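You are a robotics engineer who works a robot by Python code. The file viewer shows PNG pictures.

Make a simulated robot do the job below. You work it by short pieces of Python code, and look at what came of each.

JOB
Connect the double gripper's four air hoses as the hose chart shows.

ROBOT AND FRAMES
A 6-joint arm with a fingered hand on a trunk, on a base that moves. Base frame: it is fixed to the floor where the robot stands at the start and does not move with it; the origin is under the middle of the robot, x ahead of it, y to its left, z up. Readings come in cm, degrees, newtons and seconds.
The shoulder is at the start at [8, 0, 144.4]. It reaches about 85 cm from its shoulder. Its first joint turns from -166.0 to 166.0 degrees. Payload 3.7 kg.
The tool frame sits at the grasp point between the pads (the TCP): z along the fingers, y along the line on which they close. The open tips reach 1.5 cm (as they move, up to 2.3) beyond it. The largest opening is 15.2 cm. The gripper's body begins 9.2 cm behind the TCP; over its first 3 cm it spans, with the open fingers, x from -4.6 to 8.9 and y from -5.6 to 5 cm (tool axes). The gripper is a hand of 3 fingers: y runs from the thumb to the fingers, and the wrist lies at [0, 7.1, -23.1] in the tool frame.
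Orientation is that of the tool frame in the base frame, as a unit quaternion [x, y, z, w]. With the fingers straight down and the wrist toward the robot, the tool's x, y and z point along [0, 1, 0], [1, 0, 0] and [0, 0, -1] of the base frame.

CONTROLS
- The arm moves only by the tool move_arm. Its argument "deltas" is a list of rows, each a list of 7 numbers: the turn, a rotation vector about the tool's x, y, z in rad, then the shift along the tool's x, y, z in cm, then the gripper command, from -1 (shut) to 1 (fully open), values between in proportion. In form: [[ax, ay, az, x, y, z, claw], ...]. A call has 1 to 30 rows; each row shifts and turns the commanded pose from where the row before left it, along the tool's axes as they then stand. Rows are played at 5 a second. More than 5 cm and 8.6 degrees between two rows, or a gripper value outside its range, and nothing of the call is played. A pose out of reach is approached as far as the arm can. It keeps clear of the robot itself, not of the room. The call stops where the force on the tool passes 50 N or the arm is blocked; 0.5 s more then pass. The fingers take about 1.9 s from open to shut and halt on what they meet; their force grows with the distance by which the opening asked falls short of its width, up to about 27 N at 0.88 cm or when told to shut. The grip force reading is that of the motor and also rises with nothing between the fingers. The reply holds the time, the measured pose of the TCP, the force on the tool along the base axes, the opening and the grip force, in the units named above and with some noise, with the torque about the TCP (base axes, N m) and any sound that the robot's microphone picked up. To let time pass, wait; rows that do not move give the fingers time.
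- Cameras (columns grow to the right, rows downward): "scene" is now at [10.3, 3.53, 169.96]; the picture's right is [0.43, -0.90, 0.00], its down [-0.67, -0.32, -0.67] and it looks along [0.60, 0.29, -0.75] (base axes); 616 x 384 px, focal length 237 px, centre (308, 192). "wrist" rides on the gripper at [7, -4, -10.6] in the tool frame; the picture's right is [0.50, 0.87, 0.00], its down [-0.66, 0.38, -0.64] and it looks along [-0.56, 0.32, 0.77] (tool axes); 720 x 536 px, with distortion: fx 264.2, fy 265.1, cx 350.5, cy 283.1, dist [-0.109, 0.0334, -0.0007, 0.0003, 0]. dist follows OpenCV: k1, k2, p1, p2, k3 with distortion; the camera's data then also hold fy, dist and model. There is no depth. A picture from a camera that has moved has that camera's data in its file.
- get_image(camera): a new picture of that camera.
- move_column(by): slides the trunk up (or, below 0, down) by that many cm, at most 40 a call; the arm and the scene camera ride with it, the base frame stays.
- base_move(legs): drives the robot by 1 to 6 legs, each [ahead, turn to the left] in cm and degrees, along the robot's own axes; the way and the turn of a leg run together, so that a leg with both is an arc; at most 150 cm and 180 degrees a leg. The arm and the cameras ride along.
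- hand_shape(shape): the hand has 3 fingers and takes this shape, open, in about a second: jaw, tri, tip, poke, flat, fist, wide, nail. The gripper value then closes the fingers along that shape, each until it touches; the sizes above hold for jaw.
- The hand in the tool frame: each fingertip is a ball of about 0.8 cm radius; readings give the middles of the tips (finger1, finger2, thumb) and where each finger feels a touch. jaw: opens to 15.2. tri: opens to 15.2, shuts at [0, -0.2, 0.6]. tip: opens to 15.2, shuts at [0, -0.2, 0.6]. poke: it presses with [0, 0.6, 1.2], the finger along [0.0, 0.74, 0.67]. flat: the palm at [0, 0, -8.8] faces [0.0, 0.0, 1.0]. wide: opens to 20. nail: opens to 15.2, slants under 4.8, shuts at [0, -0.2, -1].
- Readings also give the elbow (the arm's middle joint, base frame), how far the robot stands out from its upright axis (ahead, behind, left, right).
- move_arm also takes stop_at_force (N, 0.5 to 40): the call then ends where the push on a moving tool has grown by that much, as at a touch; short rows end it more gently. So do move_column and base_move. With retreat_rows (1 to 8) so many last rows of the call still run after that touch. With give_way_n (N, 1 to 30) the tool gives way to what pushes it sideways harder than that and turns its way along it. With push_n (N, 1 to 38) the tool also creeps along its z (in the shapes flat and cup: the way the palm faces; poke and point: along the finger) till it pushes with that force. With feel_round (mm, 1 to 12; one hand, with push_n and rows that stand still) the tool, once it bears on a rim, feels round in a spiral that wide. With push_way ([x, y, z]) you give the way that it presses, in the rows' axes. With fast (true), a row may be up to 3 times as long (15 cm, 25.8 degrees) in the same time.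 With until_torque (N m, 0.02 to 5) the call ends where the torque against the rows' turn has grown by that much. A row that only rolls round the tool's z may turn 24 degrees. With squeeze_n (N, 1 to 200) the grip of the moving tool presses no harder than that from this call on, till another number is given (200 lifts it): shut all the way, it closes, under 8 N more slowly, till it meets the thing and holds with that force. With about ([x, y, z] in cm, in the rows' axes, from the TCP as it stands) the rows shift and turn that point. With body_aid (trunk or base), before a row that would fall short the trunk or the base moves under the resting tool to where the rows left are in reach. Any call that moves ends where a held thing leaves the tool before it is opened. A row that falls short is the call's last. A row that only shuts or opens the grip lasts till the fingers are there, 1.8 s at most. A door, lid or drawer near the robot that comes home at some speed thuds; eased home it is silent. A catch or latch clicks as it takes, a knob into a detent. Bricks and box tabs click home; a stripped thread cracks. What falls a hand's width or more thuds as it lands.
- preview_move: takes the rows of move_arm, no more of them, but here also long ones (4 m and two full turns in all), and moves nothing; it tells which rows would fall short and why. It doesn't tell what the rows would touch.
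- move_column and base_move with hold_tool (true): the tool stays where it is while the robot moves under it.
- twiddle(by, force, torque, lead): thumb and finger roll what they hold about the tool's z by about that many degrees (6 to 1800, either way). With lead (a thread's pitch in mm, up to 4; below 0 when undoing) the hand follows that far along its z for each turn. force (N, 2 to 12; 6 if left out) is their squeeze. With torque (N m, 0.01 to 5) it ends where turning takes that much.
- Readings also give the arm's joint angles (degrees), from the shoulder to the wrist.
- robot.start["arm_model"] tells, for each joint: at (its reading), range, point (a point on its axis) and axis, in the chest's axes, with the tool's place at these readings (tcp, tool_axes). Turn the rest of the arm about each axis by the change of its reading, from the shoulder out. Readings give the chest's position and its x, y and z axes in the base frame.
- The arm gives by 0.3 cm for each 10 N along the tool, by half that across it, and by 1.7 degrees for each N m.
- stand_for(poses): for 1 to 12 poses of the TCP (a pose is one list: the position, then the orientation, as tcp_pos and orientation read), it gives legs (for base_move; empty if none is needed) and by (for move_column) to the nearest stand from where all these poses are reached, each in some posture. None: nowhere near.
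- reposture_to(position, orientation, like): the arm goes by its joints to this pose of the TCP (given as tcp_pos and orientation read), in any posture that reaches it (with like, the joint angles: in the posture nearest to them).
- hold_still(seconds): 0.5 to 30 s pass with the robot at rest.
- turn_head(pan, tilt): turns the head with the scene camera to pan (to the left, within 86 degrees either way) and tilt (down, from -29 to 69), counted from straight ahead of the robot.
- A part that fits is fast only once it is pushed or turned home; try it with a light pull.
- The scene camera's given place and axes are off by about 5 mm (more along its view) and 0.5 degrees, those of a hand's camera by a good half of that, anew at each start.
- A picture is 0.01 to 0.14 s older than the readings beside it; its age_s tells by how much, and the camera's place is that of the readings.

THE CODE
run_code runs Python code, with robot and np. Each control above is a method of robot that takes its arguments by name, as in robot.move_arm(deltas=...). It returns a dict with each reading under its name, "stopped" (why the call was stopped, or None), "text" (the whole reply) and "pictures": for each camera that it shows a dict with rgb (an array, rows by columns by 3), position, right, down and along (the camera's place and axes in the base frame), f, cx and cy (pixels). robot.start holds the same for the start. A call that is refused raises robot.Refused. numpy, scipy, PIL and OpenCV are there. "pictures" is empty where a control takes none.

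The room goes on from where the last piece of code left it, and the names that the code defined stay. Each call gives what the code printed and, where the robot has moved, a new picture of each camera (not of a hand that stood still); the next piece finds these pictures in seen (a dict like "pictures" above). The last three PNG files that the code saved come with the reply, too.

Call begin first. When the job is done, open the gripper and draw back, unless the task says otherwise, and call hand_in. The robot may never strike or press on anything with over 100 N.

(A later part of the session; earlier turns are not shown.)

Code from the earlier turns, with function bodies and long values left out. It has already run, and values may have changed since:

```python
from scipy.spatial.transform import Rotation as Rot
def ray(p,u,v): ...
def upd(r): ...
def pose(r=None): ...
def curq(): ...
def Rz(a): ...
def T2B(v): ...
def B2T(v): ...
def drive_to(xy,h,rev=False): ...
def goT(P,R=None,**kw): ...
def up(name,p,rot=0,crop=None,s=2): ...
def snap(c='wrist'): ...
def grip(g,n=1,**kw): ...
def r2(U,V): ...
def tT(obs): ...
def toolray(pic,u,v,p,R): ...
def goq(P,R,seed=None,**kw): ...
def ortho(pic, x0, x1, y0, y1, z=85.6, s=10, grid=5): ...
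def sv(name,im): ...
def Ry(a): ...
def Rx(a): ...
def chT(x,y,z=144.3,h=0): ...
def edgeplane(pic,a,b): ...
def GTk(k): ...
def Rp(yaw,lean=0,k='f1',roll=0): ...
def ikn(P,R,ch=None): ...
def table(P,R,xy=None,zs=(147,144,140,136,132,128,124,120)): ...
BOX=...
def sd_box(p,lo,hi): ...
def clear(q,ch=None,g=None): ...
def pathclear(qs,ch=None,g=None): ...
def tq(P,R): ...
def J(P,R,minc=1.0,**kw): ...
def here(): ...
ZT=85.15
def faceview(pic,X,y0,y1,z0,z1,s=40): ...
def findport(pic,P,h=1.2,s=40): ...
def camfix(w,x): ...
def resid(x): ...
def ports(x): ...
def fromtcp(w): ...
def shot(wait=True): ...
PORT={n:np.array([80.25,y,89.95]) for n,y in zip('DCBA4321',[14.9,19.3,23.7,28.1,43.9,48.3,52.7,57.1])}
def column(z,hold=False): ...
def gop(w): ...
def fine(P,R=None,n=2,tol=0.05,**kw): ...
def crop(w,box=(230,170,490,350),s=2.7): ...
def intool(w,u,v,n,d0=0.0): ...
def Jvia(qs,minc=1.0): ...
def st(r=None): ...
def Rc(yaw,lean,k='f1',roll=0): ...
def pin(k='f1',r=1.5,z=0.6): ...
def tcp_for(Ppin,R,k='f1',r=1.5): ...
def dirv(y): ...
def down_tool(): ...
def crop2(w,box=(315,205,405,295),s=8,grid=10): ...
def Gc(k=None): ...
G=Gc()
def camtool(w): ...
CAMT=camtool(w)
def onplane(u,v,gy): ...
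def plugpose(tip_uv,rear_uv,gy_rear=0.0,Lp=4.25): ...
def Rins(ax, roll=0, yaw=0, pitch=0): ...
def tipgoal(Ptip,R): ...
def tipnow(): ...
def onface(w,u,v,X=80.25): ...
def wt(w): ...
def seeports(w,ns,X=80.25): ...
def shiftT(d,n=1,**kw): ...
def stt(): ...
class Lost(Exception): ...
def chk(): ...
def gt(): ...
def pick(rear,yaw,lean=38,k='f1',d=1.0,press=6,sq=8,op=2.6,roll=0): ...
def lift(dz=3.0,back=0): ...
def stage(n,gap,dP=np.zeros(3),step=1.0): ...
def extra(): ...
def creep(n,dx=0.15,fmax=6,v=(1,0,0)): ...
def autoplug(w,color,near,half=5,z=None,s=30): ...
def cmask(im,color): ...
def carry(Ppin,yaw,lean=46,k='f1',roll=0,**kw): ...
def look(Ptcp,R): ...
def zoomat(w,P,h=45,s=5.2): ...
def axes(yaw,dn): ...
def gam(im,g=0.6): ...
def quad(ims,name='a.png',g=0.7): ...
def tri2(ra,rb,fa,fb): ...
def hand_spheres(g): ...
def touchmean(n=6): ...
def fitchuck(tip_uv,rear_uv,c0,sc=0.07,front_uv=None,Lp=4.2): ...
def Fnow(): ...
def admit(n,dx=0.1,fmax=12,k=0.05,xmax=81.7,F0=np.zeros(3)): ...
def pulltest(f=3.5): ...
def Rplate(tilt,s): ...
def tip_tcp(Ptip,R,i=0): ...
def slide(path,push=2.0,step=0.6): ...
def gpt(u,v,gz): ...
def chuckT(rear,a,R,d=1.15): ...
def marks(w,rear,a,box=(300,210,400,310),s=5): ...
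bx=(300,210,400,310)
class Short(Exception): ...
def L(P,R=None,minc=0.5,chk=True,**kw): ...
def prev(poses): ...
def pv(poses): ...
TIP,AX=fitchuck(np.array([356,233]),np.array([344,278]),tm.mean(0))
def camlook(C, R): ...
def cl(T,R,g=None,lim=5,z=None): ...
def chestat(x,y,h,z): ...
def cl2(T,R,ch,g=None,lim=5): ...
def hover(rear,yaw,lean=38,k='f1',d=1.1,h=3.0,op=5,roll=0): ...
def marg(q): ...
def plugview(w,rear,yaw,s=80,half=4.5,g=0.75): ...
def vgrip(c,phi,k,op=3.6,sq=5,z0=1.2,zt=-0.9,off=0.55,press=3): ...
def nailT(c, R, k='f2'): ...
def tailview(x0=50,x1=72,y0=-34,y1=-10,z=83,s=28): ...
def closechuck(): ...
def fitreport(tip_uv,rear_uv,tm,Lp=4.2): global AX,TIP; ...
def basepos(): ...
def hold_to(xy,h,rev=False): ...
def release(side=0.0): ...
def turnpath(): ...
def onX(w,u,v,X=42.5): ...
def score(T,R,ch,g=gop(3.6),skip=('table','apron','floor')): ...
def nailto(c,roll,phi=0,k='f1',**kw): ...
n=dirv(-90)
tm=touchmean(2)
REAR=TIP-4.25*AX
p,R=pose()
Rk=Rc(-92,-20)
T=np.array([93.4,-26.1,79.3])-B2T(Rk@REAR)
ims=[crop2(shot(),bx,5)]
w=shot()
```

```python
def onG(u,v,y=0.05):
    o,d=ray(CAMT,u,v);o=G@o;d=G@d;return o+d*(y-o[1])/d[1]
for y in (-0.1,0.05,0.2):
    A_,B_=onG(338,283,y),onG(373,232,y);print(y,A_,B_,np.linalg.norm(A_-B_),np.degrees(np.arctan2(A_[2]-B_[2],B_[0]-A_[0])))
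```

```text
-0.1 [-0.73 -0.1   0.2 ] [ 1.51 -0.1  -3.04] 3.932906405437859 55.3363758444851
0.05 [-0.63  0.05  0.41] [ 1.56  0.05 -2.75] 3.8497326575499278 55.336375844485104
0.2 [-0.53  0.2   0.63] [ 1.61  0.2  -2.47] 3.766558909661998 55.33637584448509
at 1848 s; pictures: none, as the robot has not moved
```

```python
p,R=pose();gp=B2T(p+R@(G.T@np.array([-0.05,0,-0.5])))
for lean in (-8,-12,-16):
    Rr=Rc(-92,lean);print(lean,cl(gp-B2T(Rr@np.array([0,0,0.55]))+0.15*n,Rr,gop(2.9)))
Rk=Rc(-92,-12);T=gp-B2T(Rk@np.array([0,0,0.55]))+0.12*n
L(T,Rk,chk=False,step=0.3,astep=1.5,stop_at_force=2.5);upd(robot.hold_still(seconds=0.5));print(here()-T);gt()
if np.linalg.norm(here()-T)>0.1: shiftT((T-here())*0.8);upd(robot.hold_still(seconds=0.5));print(here()-T)
ims=[crop2(shot(),bx,5)]
ims+=closechuck()
sv('a.png',np.hstack(ims));print(touchmean(3))
```

```text
-8 m28 [  16.    7.   84.  -18.  -50. -144.]{'table': 0.2, 'wall': 2.9, 'apron': 4.1}
-12 m27 [  17.    5.   86.  -15.  -46. -145.]{'table': 0.6, 'wall': 2.9, 'apron': 4.3}
-16 m27 [  19.    3.   87.  -12.  -42. -145.]{'table': 0.9, 'wall': 3.0, 'apron': 4.4}
[-0.02  0.02  0.03]
  G tips [[2.18, 0.04, -0.59], [-1.18, -1.96, -0.69], [-1.18, 2.04, -0.58]] touch [] op 2.98 gf 0.2 F [-0.07 -0.04 -0.19] z 78.84
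  G tips [[1.44, 0.0, -0.43], [-0.77, -1.33, -0.67], [-0.86, 1.39, -0.57]] touch [None, [-0.52, -0.66, -0.52], [-0.63, 0.69, -0.47]] op 1.76 gf 0.6 F [0.05 0.11 0.11] z 78.84
  G tips [[1.13, -0.09, -0.42], [-0.68, -1.19, -0.46], [-0.76, 1.48, -0.62]] touch [[0.56, 0.05, -0.76], [-0.43, -0.61, -0.39], [-0.52, 0.75, -0.54]] op 1.58 gf 5.0 F [ 0.06 -0.09 -0.19] z 78.83
[[ 0.55  0.05 -0.69]
 [-0.44 -0.64 -0.5 ]
 [-0.58  0.75 -0.46]]
at 1856 s; pictures: scene, wrist, a.png
```

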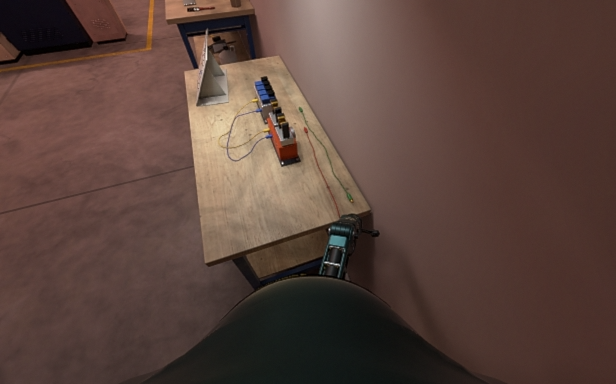

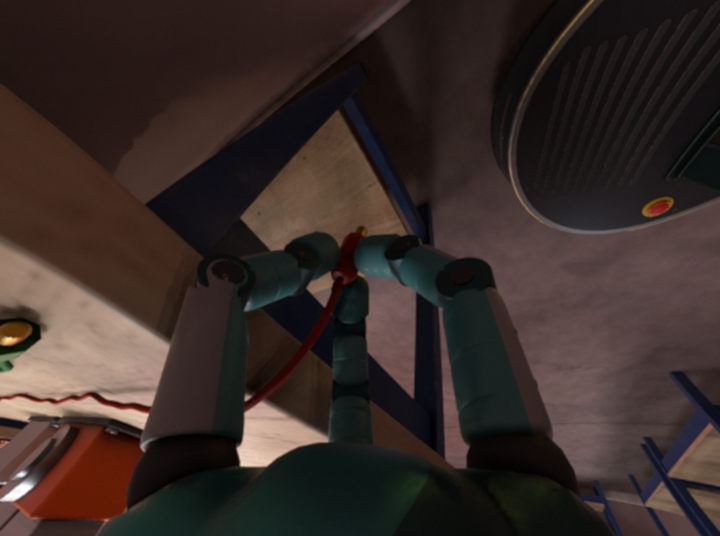

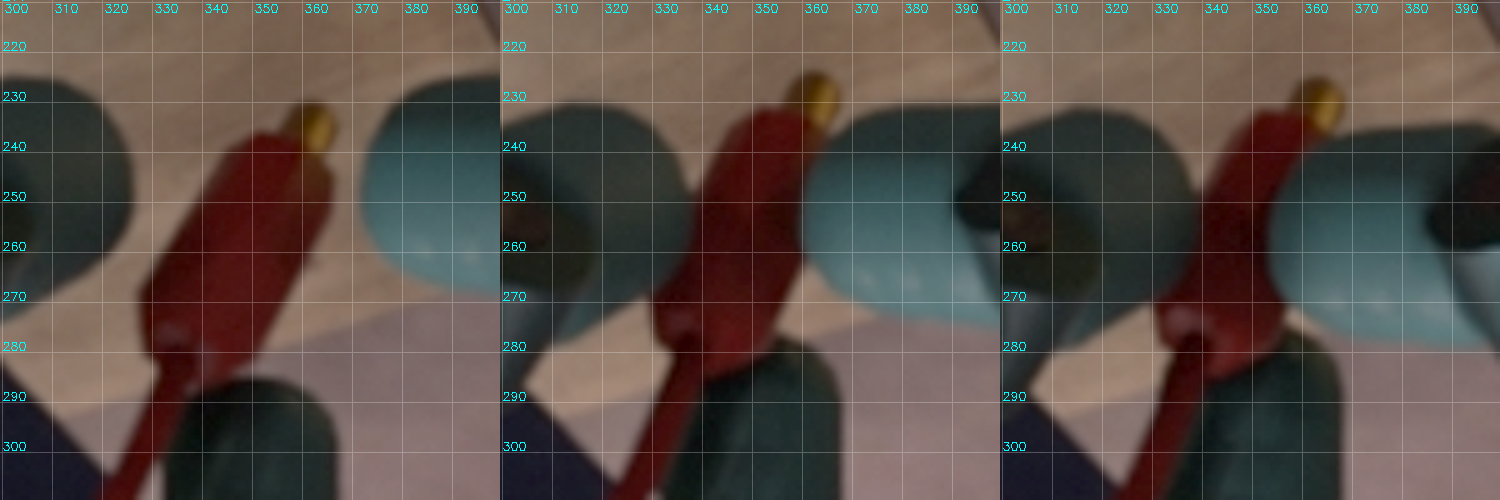

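```python
ims=[]
for sq in (14,22):
    grip(-1,5,squeeze_n=sq);gt();ims.append(crop2(shot(),bx,5))
upd(robot.hold_still(seconds=2));gt();ims.append(crop2(shot(),bx,5))
sv('a.png',np.hstack(ims));tm=touchmean(3);print(tm)
```

```text
G tips [[1.16, -0.0, -0.44], [-0.58, -1.11, -0.48], [-0.72, 1.34, -0.45]] touch [[0.51, 0.03, -0.69], [-0.45, -0.58, -0.42], [-0.57, 0.7, -0.51]] op 1.49 gf 9.8 F [-0.1  -0.04  0.01] z 78.84
  G tips [[0.99, 0.05, -0.42], [-0.72, -1.09, -0.51], [-0.76, 1.2, -0.45]] touch [[0.55, 0.13, -0.6], [-0.47, -0.63, -0.42], [-0.47, 0.72, -0.44]] op 1.52 gf 15.7 F [-0.04 -0.    0.02] z 78.83
  G tips [[0.99, 0.05, -0.42], [-0.72, -1.09, -0.51], [-0.77, 1.33, -0.54]] touch [[0.51, 0.03, -0.58], [-0.45, -0.6, -0.42], [-0.57, 0.76, -0.43]] op 1.53 gf 14.9 F [-0.07 -0.04 -0.06] z 78.83
[[ 0.56  0.11 -0.56]
 [-0.46 -0.6  -0.37]
 [-0.59  0.71 -0.41]]
at 1864 s; pictures: scene, wrist, a.png
```

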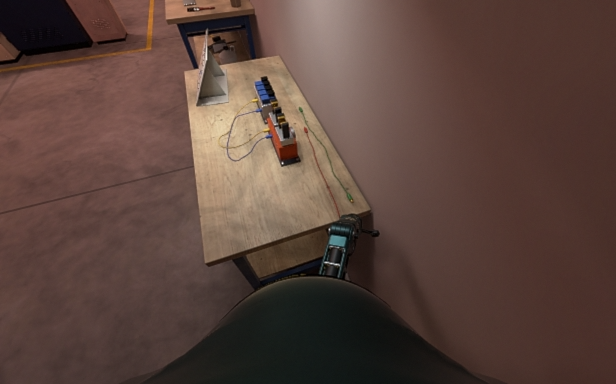

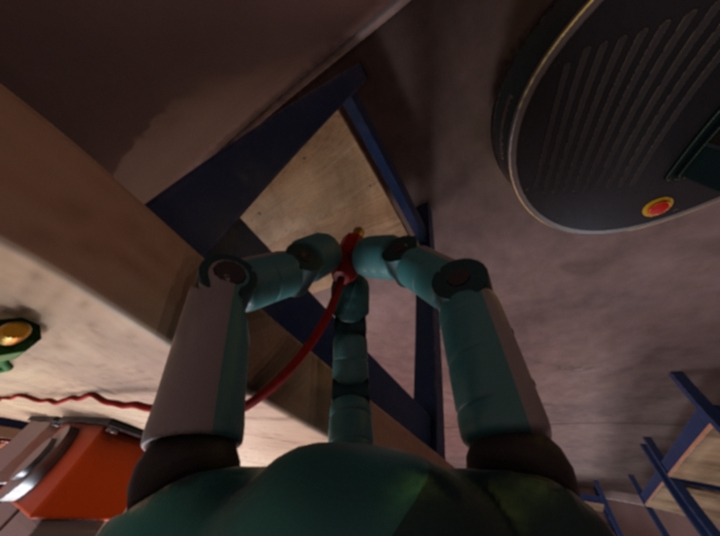

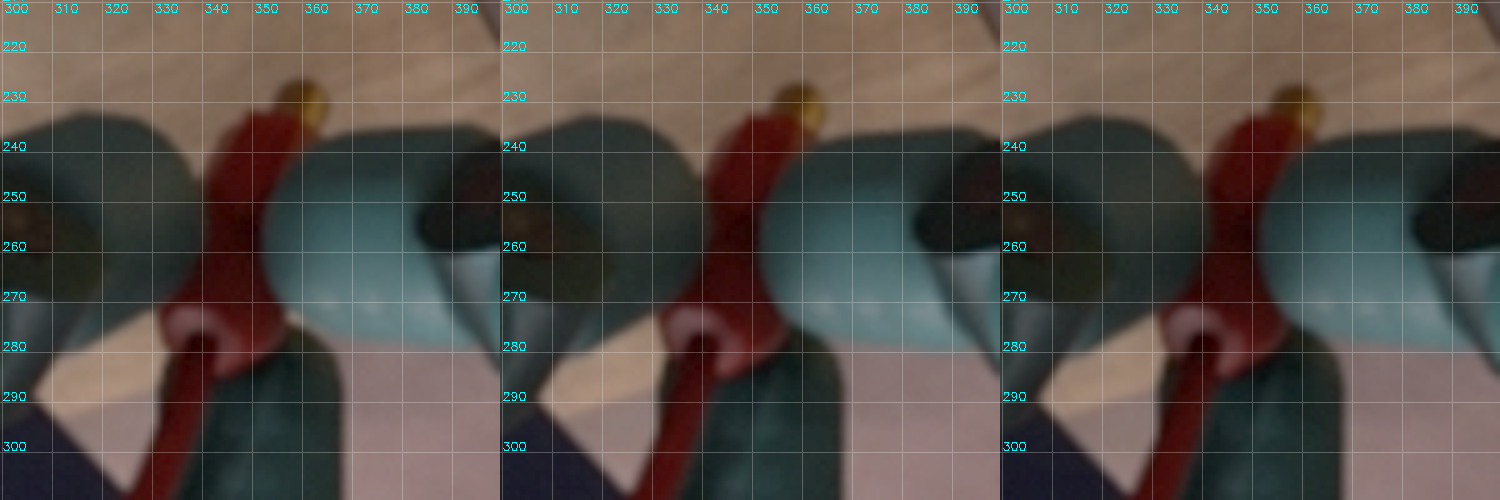

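```python
def Rroll(yaw,lean,phi): return Rc(yaw,lean)@Rz(phi)
for phi in (180,-180): print(np.degrees(Rot.from_matrix(Rroll(65,45,phi).T@Rc(245,-45)).magnitude()))
path=[([93,-27.5,84],Rc(-92,-18)),([91,-28,92],Rc(-100,-28)),([88,-25,100],Rc(-112,-42))]
for phi in (150,120,90,60,30,0): path.append(([86,-22,104+(150-phi)/30],Rroll(65,50,-phi)))
path+=[([84,-17,120],Rc(68,68)),([83,-14,135],Rc(70,82)),([83,-14,149],Rc(70,92))]
for P_,R_ in path: print(P_,cl(P_,R_,gop(1.5),z=146.5))
print()
for phi in (150,120,90,60,30,0): print(phi,cl([86,-22,105],Rroll(65,50,phi),gop(1.5),z=146.5))
```

```text
1.0283418269095171e-14
1.9594494217714724e-14
[93, -27.5, 84] m26 [  20.    3.   78.  -13.  -31. -143.]{'table': 1.8, 'wall': 3.3}
[91, -28, 92] m15 [  17.   -7.  101.  -20.  -39. -128.]{}
[88, -25, 100] m11 [  1. -11. 114. -49. -50. -90.]{}
[86, -22, 104.0] m19 [ -9.  -4. 116. -52. -79. -62.]{}
[86, -22, 105.0] m17 [ -6.   1. 119. -39. -98. -46.]{}
[86, -22, 106.0] m2 [  -1.    6.  121.  -22. -113.  -26.]{}
[86, -22, 107.0] m-5 [   6.    8.  122.    0. -120.   -0.]{}
[86, -22, 108.0] m-2 [  13.    7.  123.   23. -117.   27.]{}
[86, -22, 109.0] m9 [  18.    5.  124.   41. -106.   52.]{}
[84, -17, 120] m14 [  13.    9.  133.   41. -100.   52.]{}
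[83, -14, 135] m7 [  10.   26.  140.   44. -105.   60.]{}
[83, -14, 149] m3 [  10.   46.  141.   47. -112.   71.]{}

150 m8 [  -3.  -13.  116.  -59.  -32. -100.]{}
120 m-5 [  6. -14. 116.   3. -12. 177.]{}
90 m9 [ 15. -13. 116.  61. -33.  99.]{}
60 m14 [ 21.  -8. 117.  60. -59.  79.]{}
30 m20 [ 21.  -3. 118.  52. -81.  63.]{}
0 m16 [ 18.   2. 118.  39. -99.  46.]{}
at 1864 s; pictures: none, as the robot has not moved
```

```python
path=[([93,-27.5,84],Rc(-92,-18)),([91,-27,92],Rc(-100,-28)),([88,-23,99],Rc(-112,-45))]
for phi in (150,120,90,60,30,0): path.append(([86,-20,102+(150-phi)/50],Rroll(65,60,-phi)))
for P_,R_ in path: print(P_,B2T(R_@G.T@np.array([-1,0,0])).round(1),cl(P_,R_,gop(1.5),z=146.5))
grip(-1,1,squeeze_n=18)
L(path[0][0],path[0][1],chk=False,step=0.8);chk()
column(146.5,hold=True);chk();gt()
for P_,R_ in path[1:4]:
    L(P_,R_,step=1.5,astep=4);chk()
gt();sv('a.png',crop2(shot(),bx,5))
```

```text
[93, -27.5, 84] [0.  1.  0.3] m26 [  20.    3.   78.  -13.  -31. -143.]{'table': 1.8, 'wall': 3.3}
[91, -27, 92] [0.2 0.9 0.5] m17 [  16.   -6.  100.  -22.  -39. -126.]{}
[88, -23, 99] [0.3 0.7 0.7] m13 [ -1.  -9. 108. -55. -47. -82.]{}
[86, -20, 102.0] [0.6 0.2 0.7] m17 [-11.  -6. 106. -60. -68. -43.]{}
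[86, -20, 102.6] [ 0.9 -0.1  0.4] m21 [ -8.  -3. 111. -42. -83. -32.]{}
[86, -20, 103.2] [ 0.9 -0.4 -0. ] m22 [ -3.  -0. 115. -22. -93. -17.]{}
[86, -20, 103.8] [ 0.7 -0.6 -0.4] m17 [  4.   1. 117.  -0. -98.   1.]{}
[86, -20, 104.4] [ 0.3 -0.6 -0.7] m20 [ 11.   0. 117.  21. -95.  20.]{}
[86, -20, 105.0] [-0.2 -0.5 -0.9] m21 [ 17.  -2. 116.  40. -85.  37.]{}
  G tips [[1.15, -0.02, -0.44], [-0.72, -1.09, -0.51], [-0.69, 1.14, -0.49]] touch [[0.5, 0.05, -0.65], [-0.41, -0.61, -0.5], [-0.47, 0.76, -0.39]] op 1.47 gf 12.4 F [-0.74 -0.79  0.5 ] z 84.06
off by [ 0.21  0.29 -0.04] 0.3
  G tips [[1.09, 0.01, -0.51], [-0.72, -1.09, -0.51], [-0.69, 1.14, -0.49]] touch [[0.55, 0.06, -0.59], [-0.52, -0.62, -0.45], [-0.53, 0.78, -0.34]] op 1.48 gf 13.0 F [-0.41 -0.64 -0.1 ] z 101.97
at 1875 s; pictures: scene, wrist, a.png
```

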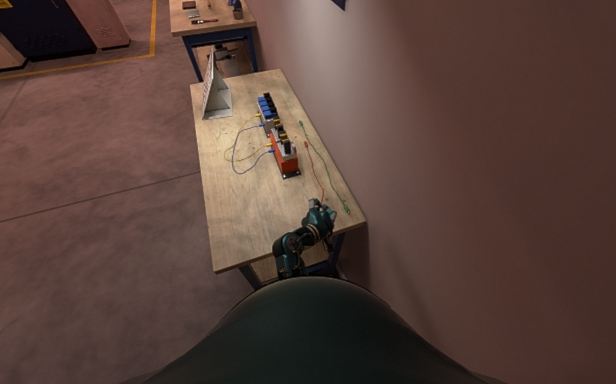

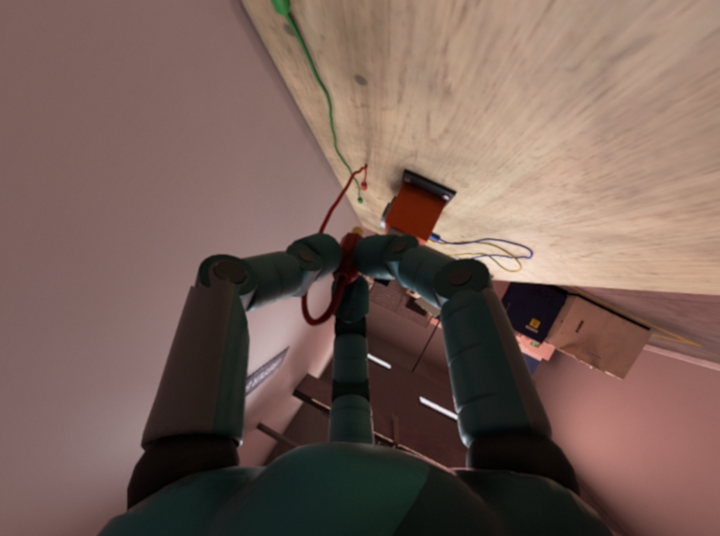

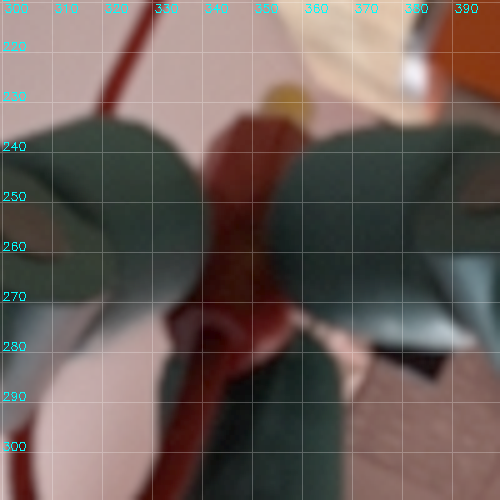

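```python
for P_,R_ in path[4:]:
    L(P_,R_,step=1.5,astep=5);chk()
gt()
up=[([87,-16,120],Rc(68,72)),([87,-13,135],Rc(68,85)),([87,-12,149],Rc(68,95))]
for P_,R_ in up: print(cl(P_,R_,gop(1.5)))
for P_,R_ in up:
    L(P_,R_,step=1.6,astep=4);chk()
gt();w=shot();sv('a.png',crop2(w,bx,5))
```

```text
G tips [[1.09, 0.01, -0.51], [-0.72, -1.09, -0.51], [-0.69, 1.14, -0.49]] touch [[0.65, 0.1, -0.63], [-0.46, -0.67, -0.5], [-0.57, 0.77, -0.49]] op 1.44 gf 12.1 F [ 0.07 -0.82  0.3 ] z 104.98
m18 [ 17.  10. 129.  44. -96.  46.]{}
m12 [  14.   26.  135.   45. -100.   55.]{}
m10 [  13.   45.  135.   46. -105.   63.]{}
off by [0.15 0.36 0.02] 0.2
off by [ 0.08 -0.29  0.01] 0.1
  G tips [[1.09, 0.01, -0.51], [-0.72, -1.09, -0.51], [-0.69, 1.14, -0.49]] touch [[0.55, 0.06, -0.65], [-0.46, -0.61, -0.48], [-0.53, 0.68, -0.54]] op 1.43 gf 12.8 F [-0.72 -0.09  0.3 ] z 149.01
at 1894 s; pictures: scene, wrist, a.png
```

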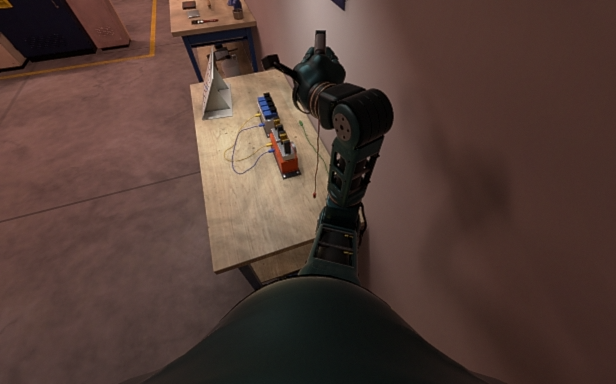

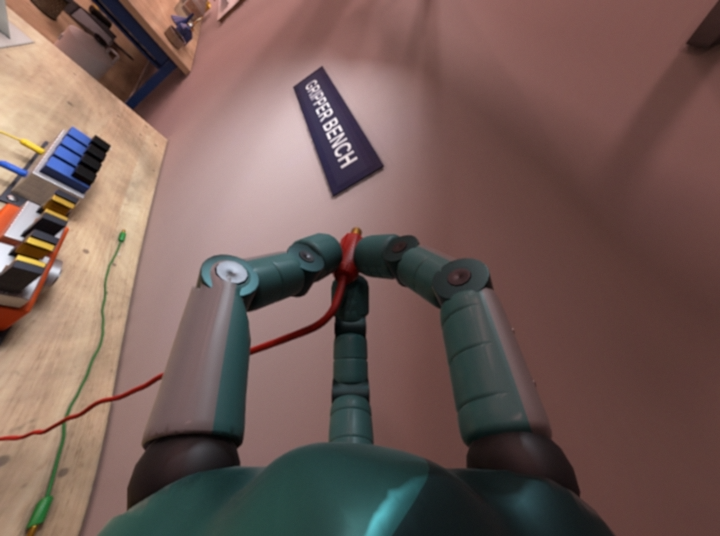

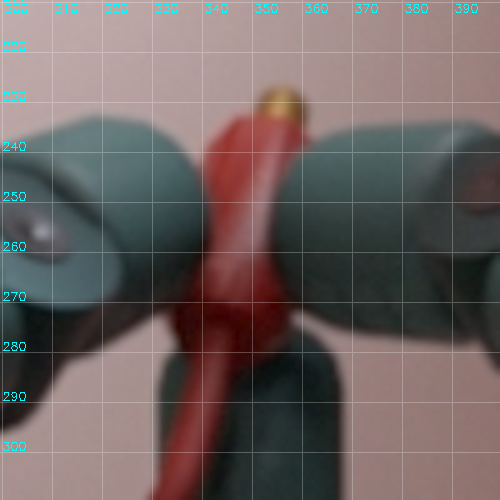

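```python
r=upd(robot.base_move(legs=[[0,90]]));print(r['stopped'],basepos(),here());chk();gt()
def ahead(d,z,side=0):
    b,h=basepos();return np.r_[b,0]+d*dirv(h)+side*dirv(h+90)+[0,0,z]
h=basepos()[1]
dn_=[(ahead(58,128,-3),Rc(h,85)),(ahead(55,104,-6),Rc(h,78))]
for P_,R_ in dn_: print(cl(P_,R_,gop(1.5)))
for P_,R_ in dn_: L(P_,R_,step=2.5,astep=4);chk()
gt();print(here())
```

```text
None (array([ 64.96, -69.01]), 160.70000000000002) [  8.15 -46.69 148.92]
  G tips [[1.09, 0.01, -0.51], [-0.72, -1.09, -0.51], [-0.69, 1.14, -0.49]] touch [[0.51, 0.09, -0.56], [-0.53, -0.63, -0.41], [-0.52, 0.69, -0.48]] op 1.5 gf 12.6 F [ 0.1   0.59 -0.6 ] z 148.92
m14 [ 18.  13. 133.  49. -92.  42.]{}
m19 [ 26.  -4. 103.  57. -73.   5.]{}
off by [ 0.31 -0.02  0.02] 0.2
  G tips [[1.09, 0.01, -0.51], [-0.72, -1.09, -0.51], [-0.69, 1.14, -0.49]] touch [[0.47, -0.02, -0.54], [-0.39, -0.68, -0.34], [-0.57, 0.71, -0.42]] op 1.48 gf 12.1 F [1.04 0.14 0.  ] z 103.97
[ 14.97 -45.24 103.97]
at 1908 s; pictures: scene, wrist
```

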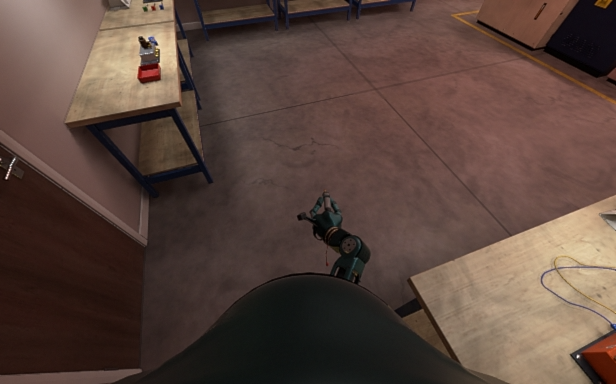

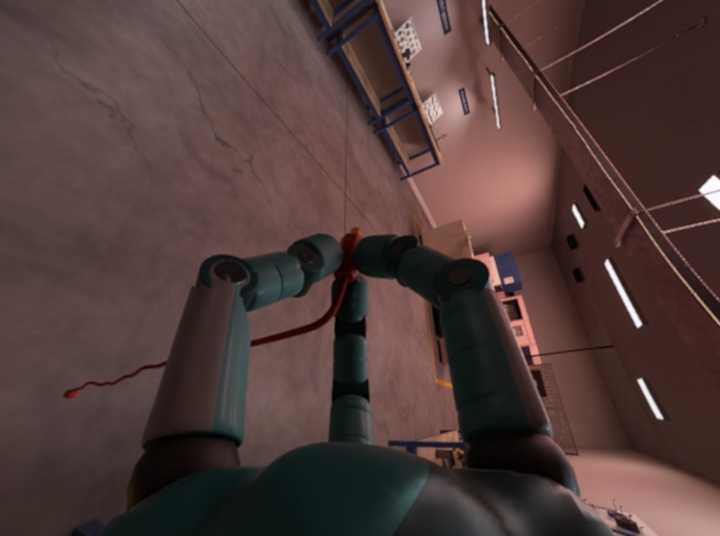

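```python
r=upd(robot.base_move(legs=[[65,0]]));print(r['stopped'],basepos());chk()
drive_to(T2B([-19,27,0]),9.2);chk();gt();print(here(),basepos())
upd(robot.hold_still(seconds=3))
w=shot();sv('a.png',crop2(w,bx,5))
s=snap('scene');sv('b.png',gam(ortho(s,40,108,-28,105,z=ZT+0.5,s=9,grid=5),0.7))
```

```text
None (array([  3.16, -47.53]), 160.9)
[[0, -54.33914060429285], [77.7522781996234, 0], [0, -106.56085939570714]] None [-22.05, 24.83, 10.4] [-17.8   28.04   0.  ]
  G tips [[0.99, 0.01, -0.45], [-0.72, -1.09, -0.51], [-0.69, 1.14, -0.49]] touch [[0.56, 0.06, -0.56], [-0.42, -0.63, -0.58], [-0.5, 0.68, -0.48]] op 1.46 gf 12.7 F [-0.03 -0.2   0.  ] z 104.07
[ 37.04  22.86 104.07] (array([-17.8 ,  28.04]), 1.200000000000001)
at 1948 s; pictures: scene, wrist, a.png, b.png
```

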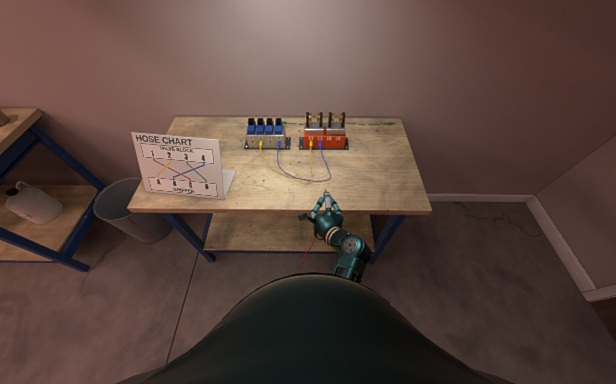

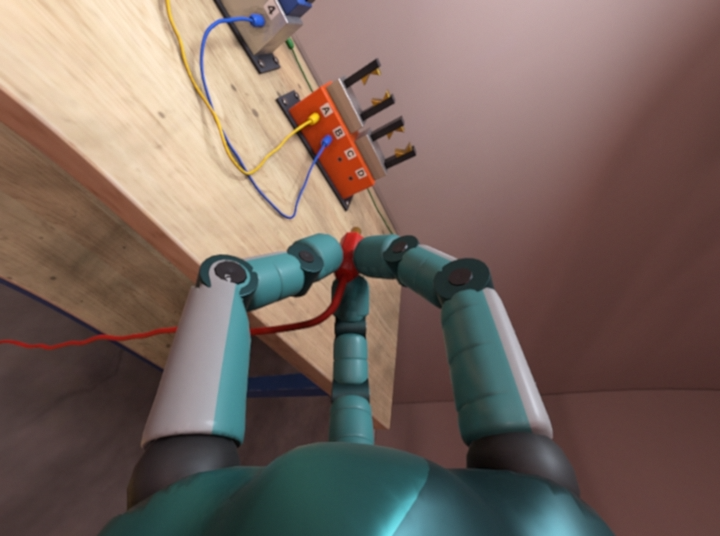

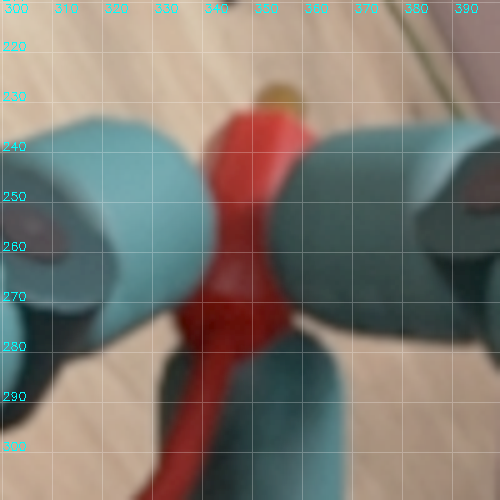

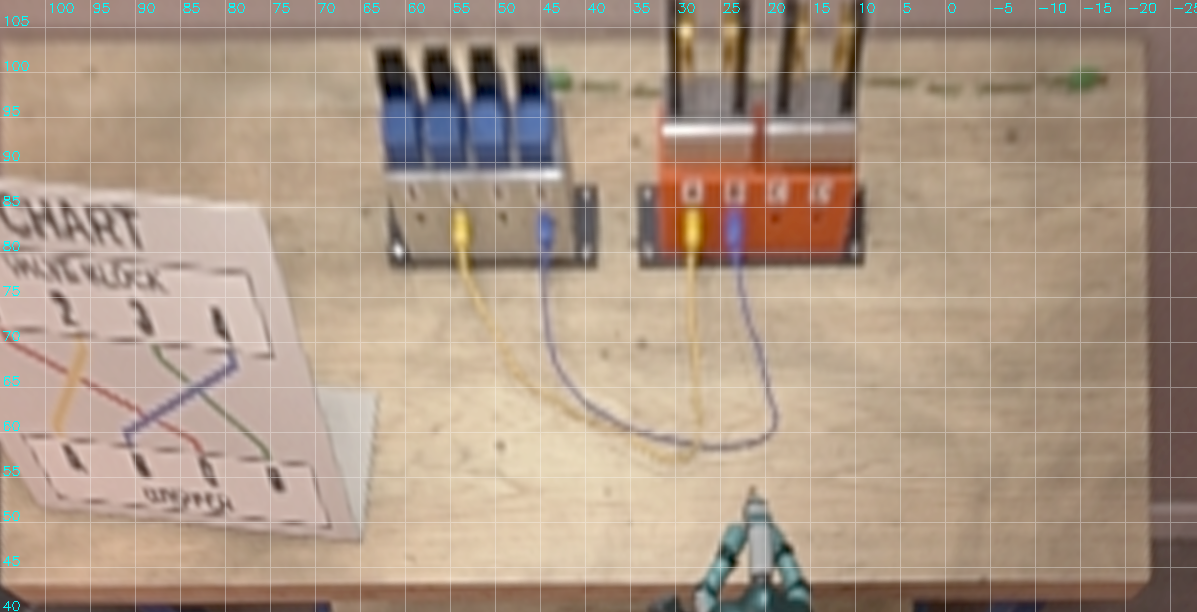

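```python
L([35,19.3,103],Rc(0,78),step=1.5);chk()
r=upd(robot.base_move(legs=[[35.5,0]]));print(r['stopped'],basepos(),here());chk();gt()
column(138,hold=True);chk()
grip(-1,4,squeeze_n=25);gt()
tm=touchmean(4);print(tm)
w=shot();sv('a.png',crop2(w,bx,7))
```

```text
None (array([18.35, 28.91]), 0.8000000000000007) [ 71.48  20.08 103.06]
  G tips [[1.2, -0.01, -0.48], [-0.72, -1.09, -0.51], [-0.69, 1.14, -0.49]] touch [[0.59, 0.06, -0.64], [-0.4, -0.62, -0.41], [-0.58, 0.76, -0.45]] op 1.47 gf 12.9 F [-0.23 -0.17  0.  ] z 103.06
  G tips [[1.04, -0.04, -0.42], [-0.72, -1.09, -0.51], [-0.69, 1.14, -0.49]] touch [[0.53, 0.08, -0.52], [-0.51, -0.62, -0.36], [-0.56, 0.68, -0.37]] op 1.47 gf 17.1 F [ 0.12 -0.26 -0.37] z 103.05
[[ 0.53  0.09 -0.54]
 [-0.46 -0.63 -0.44]
 [-0.57  0.73 -0.4 ]]
at 1964 s; pictures: scene, wrist, a.png
```

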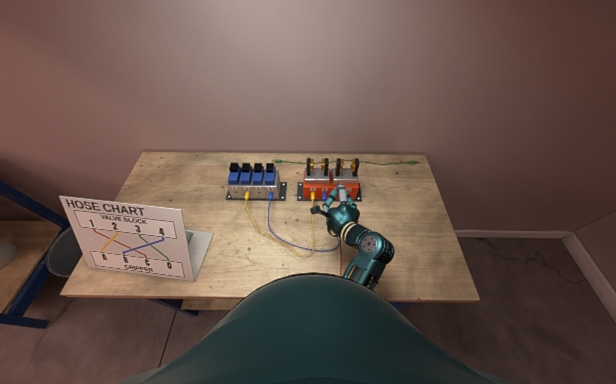

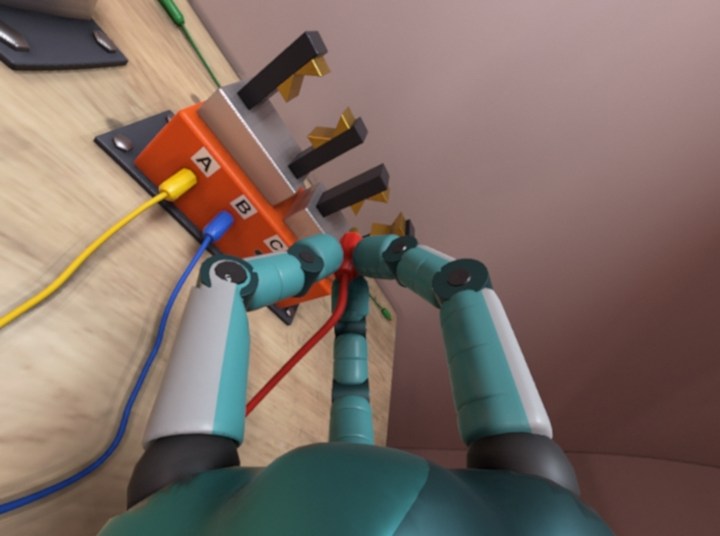

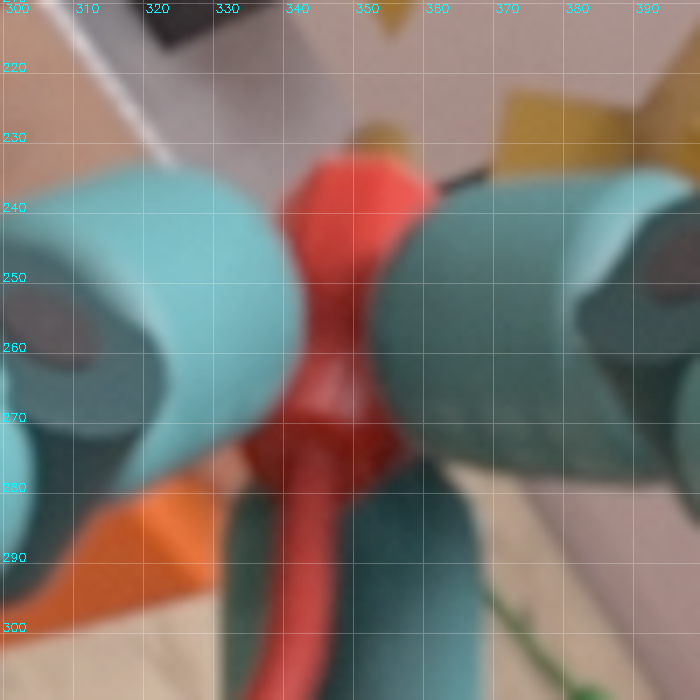

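```python
fitreport((354,231.5),(344,275),tm,4.25)
RI=Rins(AX);T=tipgoal(PORT['C']+[-3,0,2],RI);print(T,cl(T,RI,gop(1.5)),cl(tipgoal(PORT['C']+[1.25,0,0],RI),RI,gop(1.5)))
L(T,RI,step=1.2,astep=3);chk()
stage('C',1.8,step=0.5);stt()
w=shot();dP=seeports(w,['C','D']);print(dP)
sv('a.png',crop2(w,(290,190,410,310),6))
```

```text
tip [ 0.29 -0.06 -4.14] rear [-0.26  0.1   0.07] theta 82.6 yaw -2.2 res [ 0.03  0.01  0.14  0.03 -0.29  0.25] sd [0.05 0.06 0.01 0.01 0.1 ]
finger front beyond sleeve front: [-1.4  -1.64 -1.74]
[73.11 19.2  92.19] m22 [ 35.  -0.  86.  65. -74. -16.]{'table': 3.7} m30 [ 31.   7.  73.  67. -68. -20.]{'table': 1.7, 'grip': 1.3, 'gripjaw': 2.8}
tip [78.55 19.17 89.91] F [-0.63  1.12 -0.5 ] op 1.44 gf 17.6 touch [[0.45, 0.22, 0.47], [-0.67, 0.31, 0.4], [-0.03, -0.9, 0.51]]  []
{'C': array([0.  , 0.04, 0.11])}
at 1972 s; pictures: scene, wrist, a.png
```

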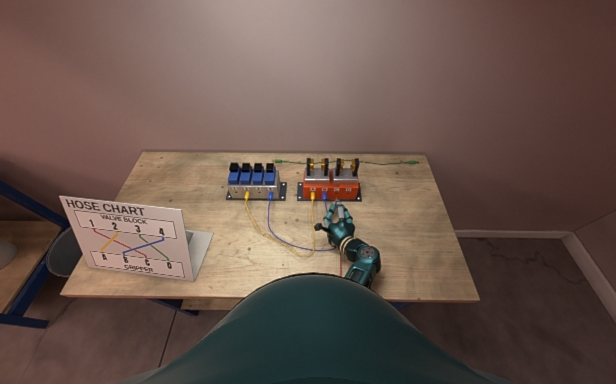

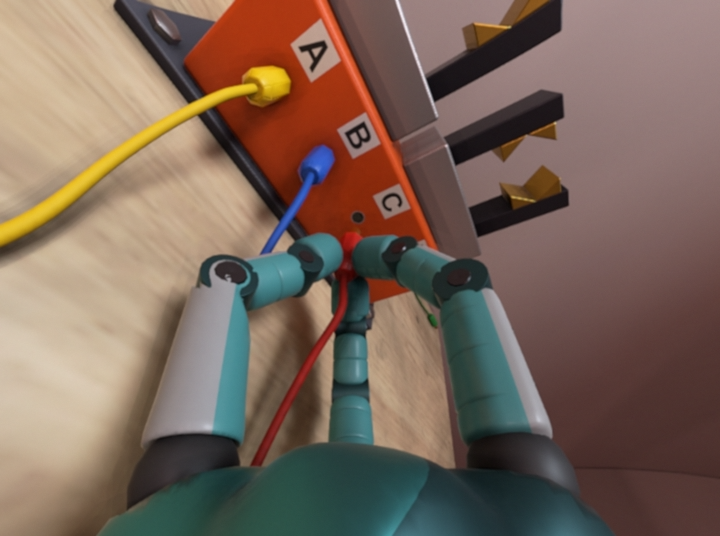

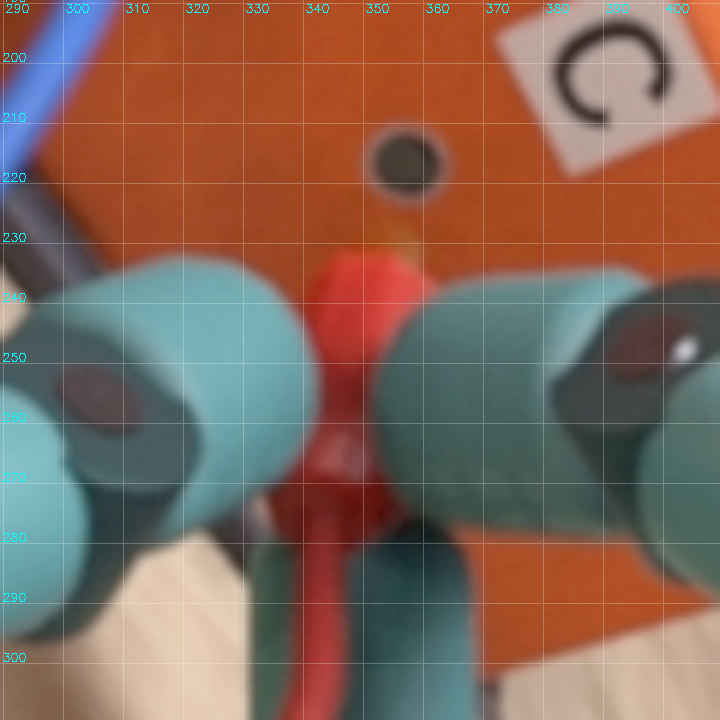

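```python
stage('C',0.35,dP['C'],step=0.4)
creep(8,0.13,4.5)
w=shot(False);sv('a.png',crop2(w,(290,190,410,310),6))
```

```text
[80.04 19.3  90.13] F [-0.46 -0.39 -0.03] gf 17.6 [[0.6, 0.1, -0.6], [-0.4, -0.6, -0.5], [-0.5, 0.7, -0.5]] 
[79.98 19.24 90.13] F [-0.8  -0.13 -0.22] gf 17.8 [[0.5, 0.1, -0.5], [-0.5, -0.6, -0.4], [-0.6, 0.7, -0.4]] 
[80.2  19.26 90.18] F [-1.97 -0.06 -0.25] gf 20.2 [[0.4, -0.1, -0.4], [-0.5, -0.6, -0.4], [-0.5, 0.7, -0.5]] 
[80.23 19.26 90.19] F [-3.96 -0.1   0.03] gf 25.0 [[0.5, 0.1, -0.5], [-0.4, -0.6, -0.4], [-0.5, 0.7, -0.4]] 
[80.25 19.28 90.17] F [-6.04  0.16 -0.05] gf 25.1 [[0.5, 0.1, -0.5], [-0.4, -0.7, -0.4], [-0.5, 0.7, -0.4]]
at 1979 s; pictures: scene, wrist, a.png
```

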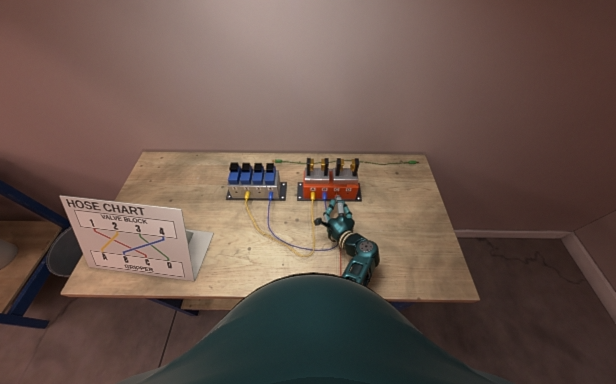

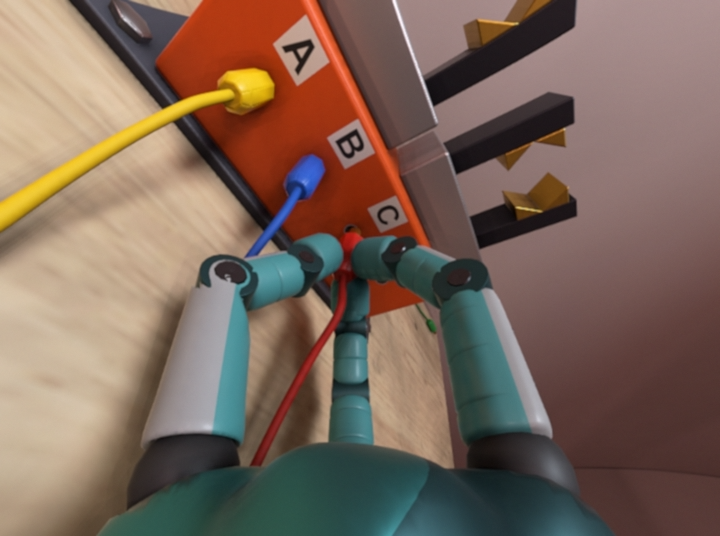

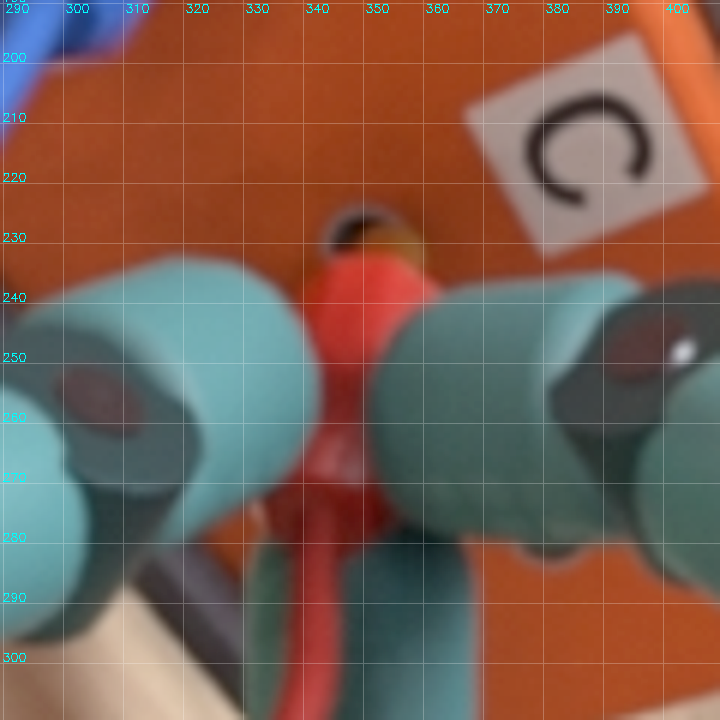

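```python
d=onX(w,350.5,230.7,80.2)-onX(w,355,232,80.2);print(d)
shiftT([-0.4,0,0],2);shiftT(d,1);upd(robot.hold_still(seconds=0.5));stt()
w1=shot(False)
creep(8,0.13,4.5)
w=shot(False);sv('a.png',np.hstack([crop2(w1,(310,200,390,290),7),crop2(w,(310,200,390,290),7)]))
```

```text
[ 0.    0.2  -0.21]
tip [80.01 19.57 89.88] F [-0.28 -0.15  0.63] op 1.42 gf 17.4 touch [[0.51, 0.19, 0.43], [-0.71, 0.3, 0.5], [-0.14, -0.92, 0.5]]  []
[80.22 19.45 89.84] F [-0.46 -0.13 -0.07] gf 17.2 [[0.4, 0.1, -0.5], [-0.5, -0.6, -0.4], [-0.5, 0.7, -0.5]] 
[80.43 19.49 89.9 ] F [-0.71  0.36 -0.01] gf 17.8 [[0.5, 0.2, -0.5], [-0.5, -0.7, -0.5], [-0.5, 0.8, -0.5]] 
[80.39 19.37 89.94] F [-2.13 -0.84 -0.05] gf 21.9 [[0.5, 0.1, -0.5], [-0.5, -0.6, -0.5], [-0.6, 0.7, -0.5]] 
[80.47 19.38 89.85] F [-2.99 -1.39  0.27] gf 25.4 [[0.5, 0.1, -0.6], [-0.5, -0.6, -0.4], [-0.5, 0.7, -0.5]] 
[80.5  19.35 89.82] F [-3.75 -0.84 -0.3 ] gf 25.7 [[0.5, 0.2, -0.5], [-0.5, -0.6, -0.4], [-0.5, 0.7, -0.5]] 
[80.62 19.45 89.77] F [-4.6  -0.71  0.56] gf 24.9 [[0.5, 0.2, -0.6], [-0.4, -0.6, -0.3], [-0.5, 0.7, -0.5]]
at 1987 s; pictures: scene, wrist, a.png
```

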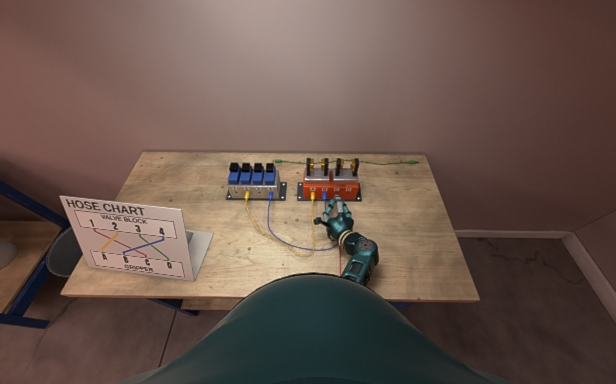

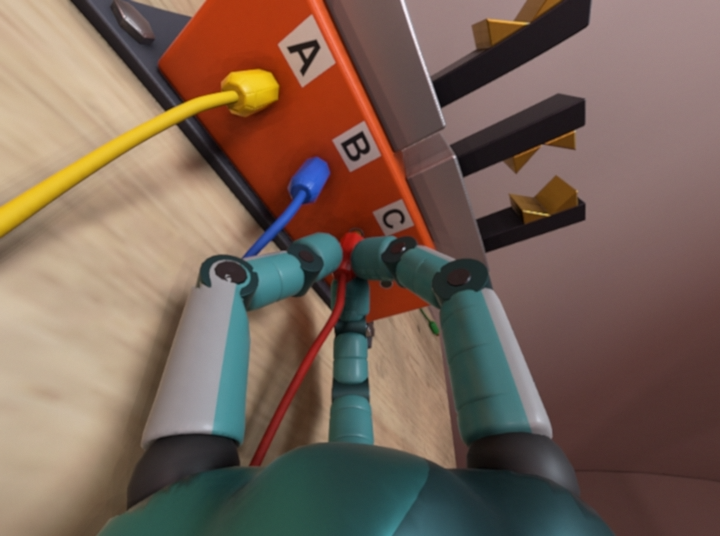

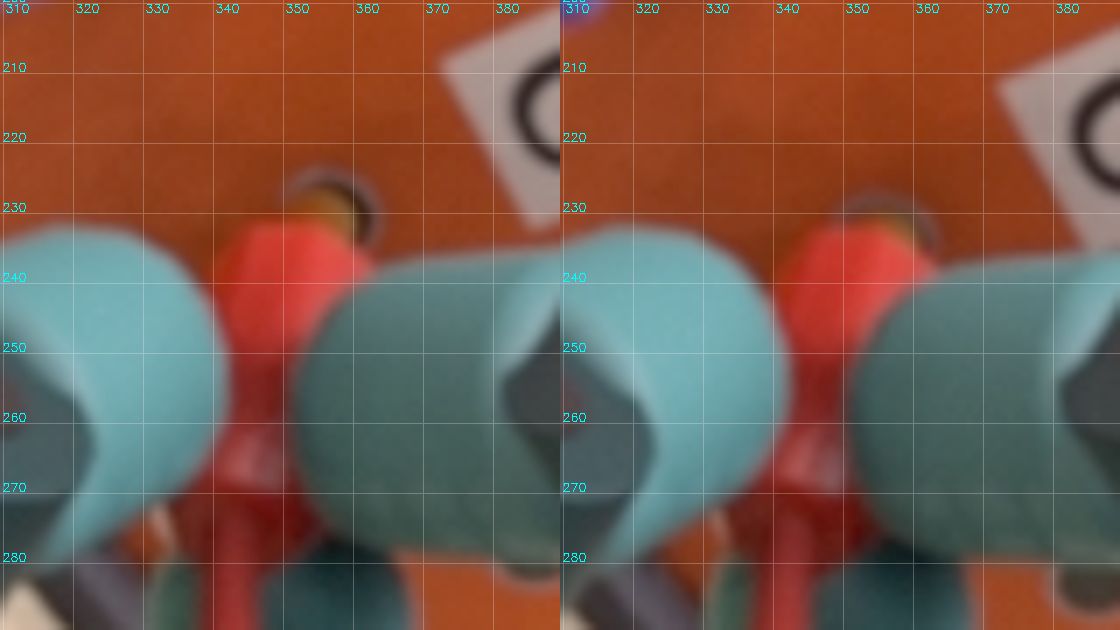

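```python
admit(10,0.1,12)
if not extra(): admit(10,0.1,19)
w=shot(False);sv('a.png',crop2(w,(310,200,390,290),7))
```

```text
[80.74 19.36 89.89] F [-5.65 -0.78  0.19] gf 24.6 [[0.5, 0.1, -0.4], [-0.4, -0.6, -0.4], [-0.5, 0.8, -0.5]] 
[80.8  19.45 89.82] F [-4.43 -0.07  0.2 ] gf 25.1 [[0.5, 0.2, -0.4], [-0.5, -0.6, -0.4], [-0.5, 0.8, -0.5]] 
[80.83 19.45 89.8 ] F [-6.6  -0.48  0.32] gf 25.2 [[0.6, 0.1, -0.3], [-0.4, -0.7, -0.4], [-0.5, 0.8, -0.5]] 
[80.99 19.46 89.87] F [-8.3  -0.31  0.78] gf 25.1 [[0.5, 0.2, -0.3], [-0.5, -0.7, -0.3], [-0.4, 0.8, -0.5]] 
[81.03 19.47 89.89] F [-8.43 -0.91  0.25] gf 24.8 [[0.5, 0.2, -0.4], [-0.5, -0.6, -0.3], [-0.4, 0.7, -0.6]] 
[80.82 19.34 89.74] F [-10.45  -1.24   0.77] gf 25.0 [[0.4, 0.2, -0.4], [-0.4, -0.6, -0.4], [-0.4, 0.8, -0.5]] 
[80.87 19.3  89.78] F [-10.27   0.12   0.56] gf 24.8 [[0.5, 0.2, -0.4], [-0.4, -0.6, -0.4], [-0.4, 0.8, -0.5]] 
[81.05 19.41 89.81] F [-10.42   0.04  -0.12] gf 24.9 [[0.5, 0.2, -0.4], [-0.4, -0.5, -0.4], [-0.4, 0.8, -0.5]] 
[81.1  19.29 89.89] F [-13.51   0.18   1.04] gf 25.3 [[0.5, 0.1, -0.4], [-0.3, -0.5, -0.4], [-0.5, 0.7, -0.5]] 
[81.11 19.29 89.9 ] F [-14.56   0.26   0.7 ] gf 24.8 [[0.4, 0.1, -0.3], [-0.4, -0.5, -0.4], [-0.5, 0.9, -0.5]] 
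[81.12 19.29 89.91] F [-14.11   0.19   0.47] gf 25.0 [[0.5, 0.2, -0.4], [-0.4, -0.4, -0.4], [-0.5, 0.8, -0.6]] 
[81.43 19.39 90.03] F [-10.75  -0.07  -0.52] gf 24.7 [[0.5, 0.2, -0.4], [-0.4, -0.5, -0.4], [-0.5, 0.8, -0.5]] ['heard: snap']
at 1999 s; pictures: scene, wrist, a.png
```

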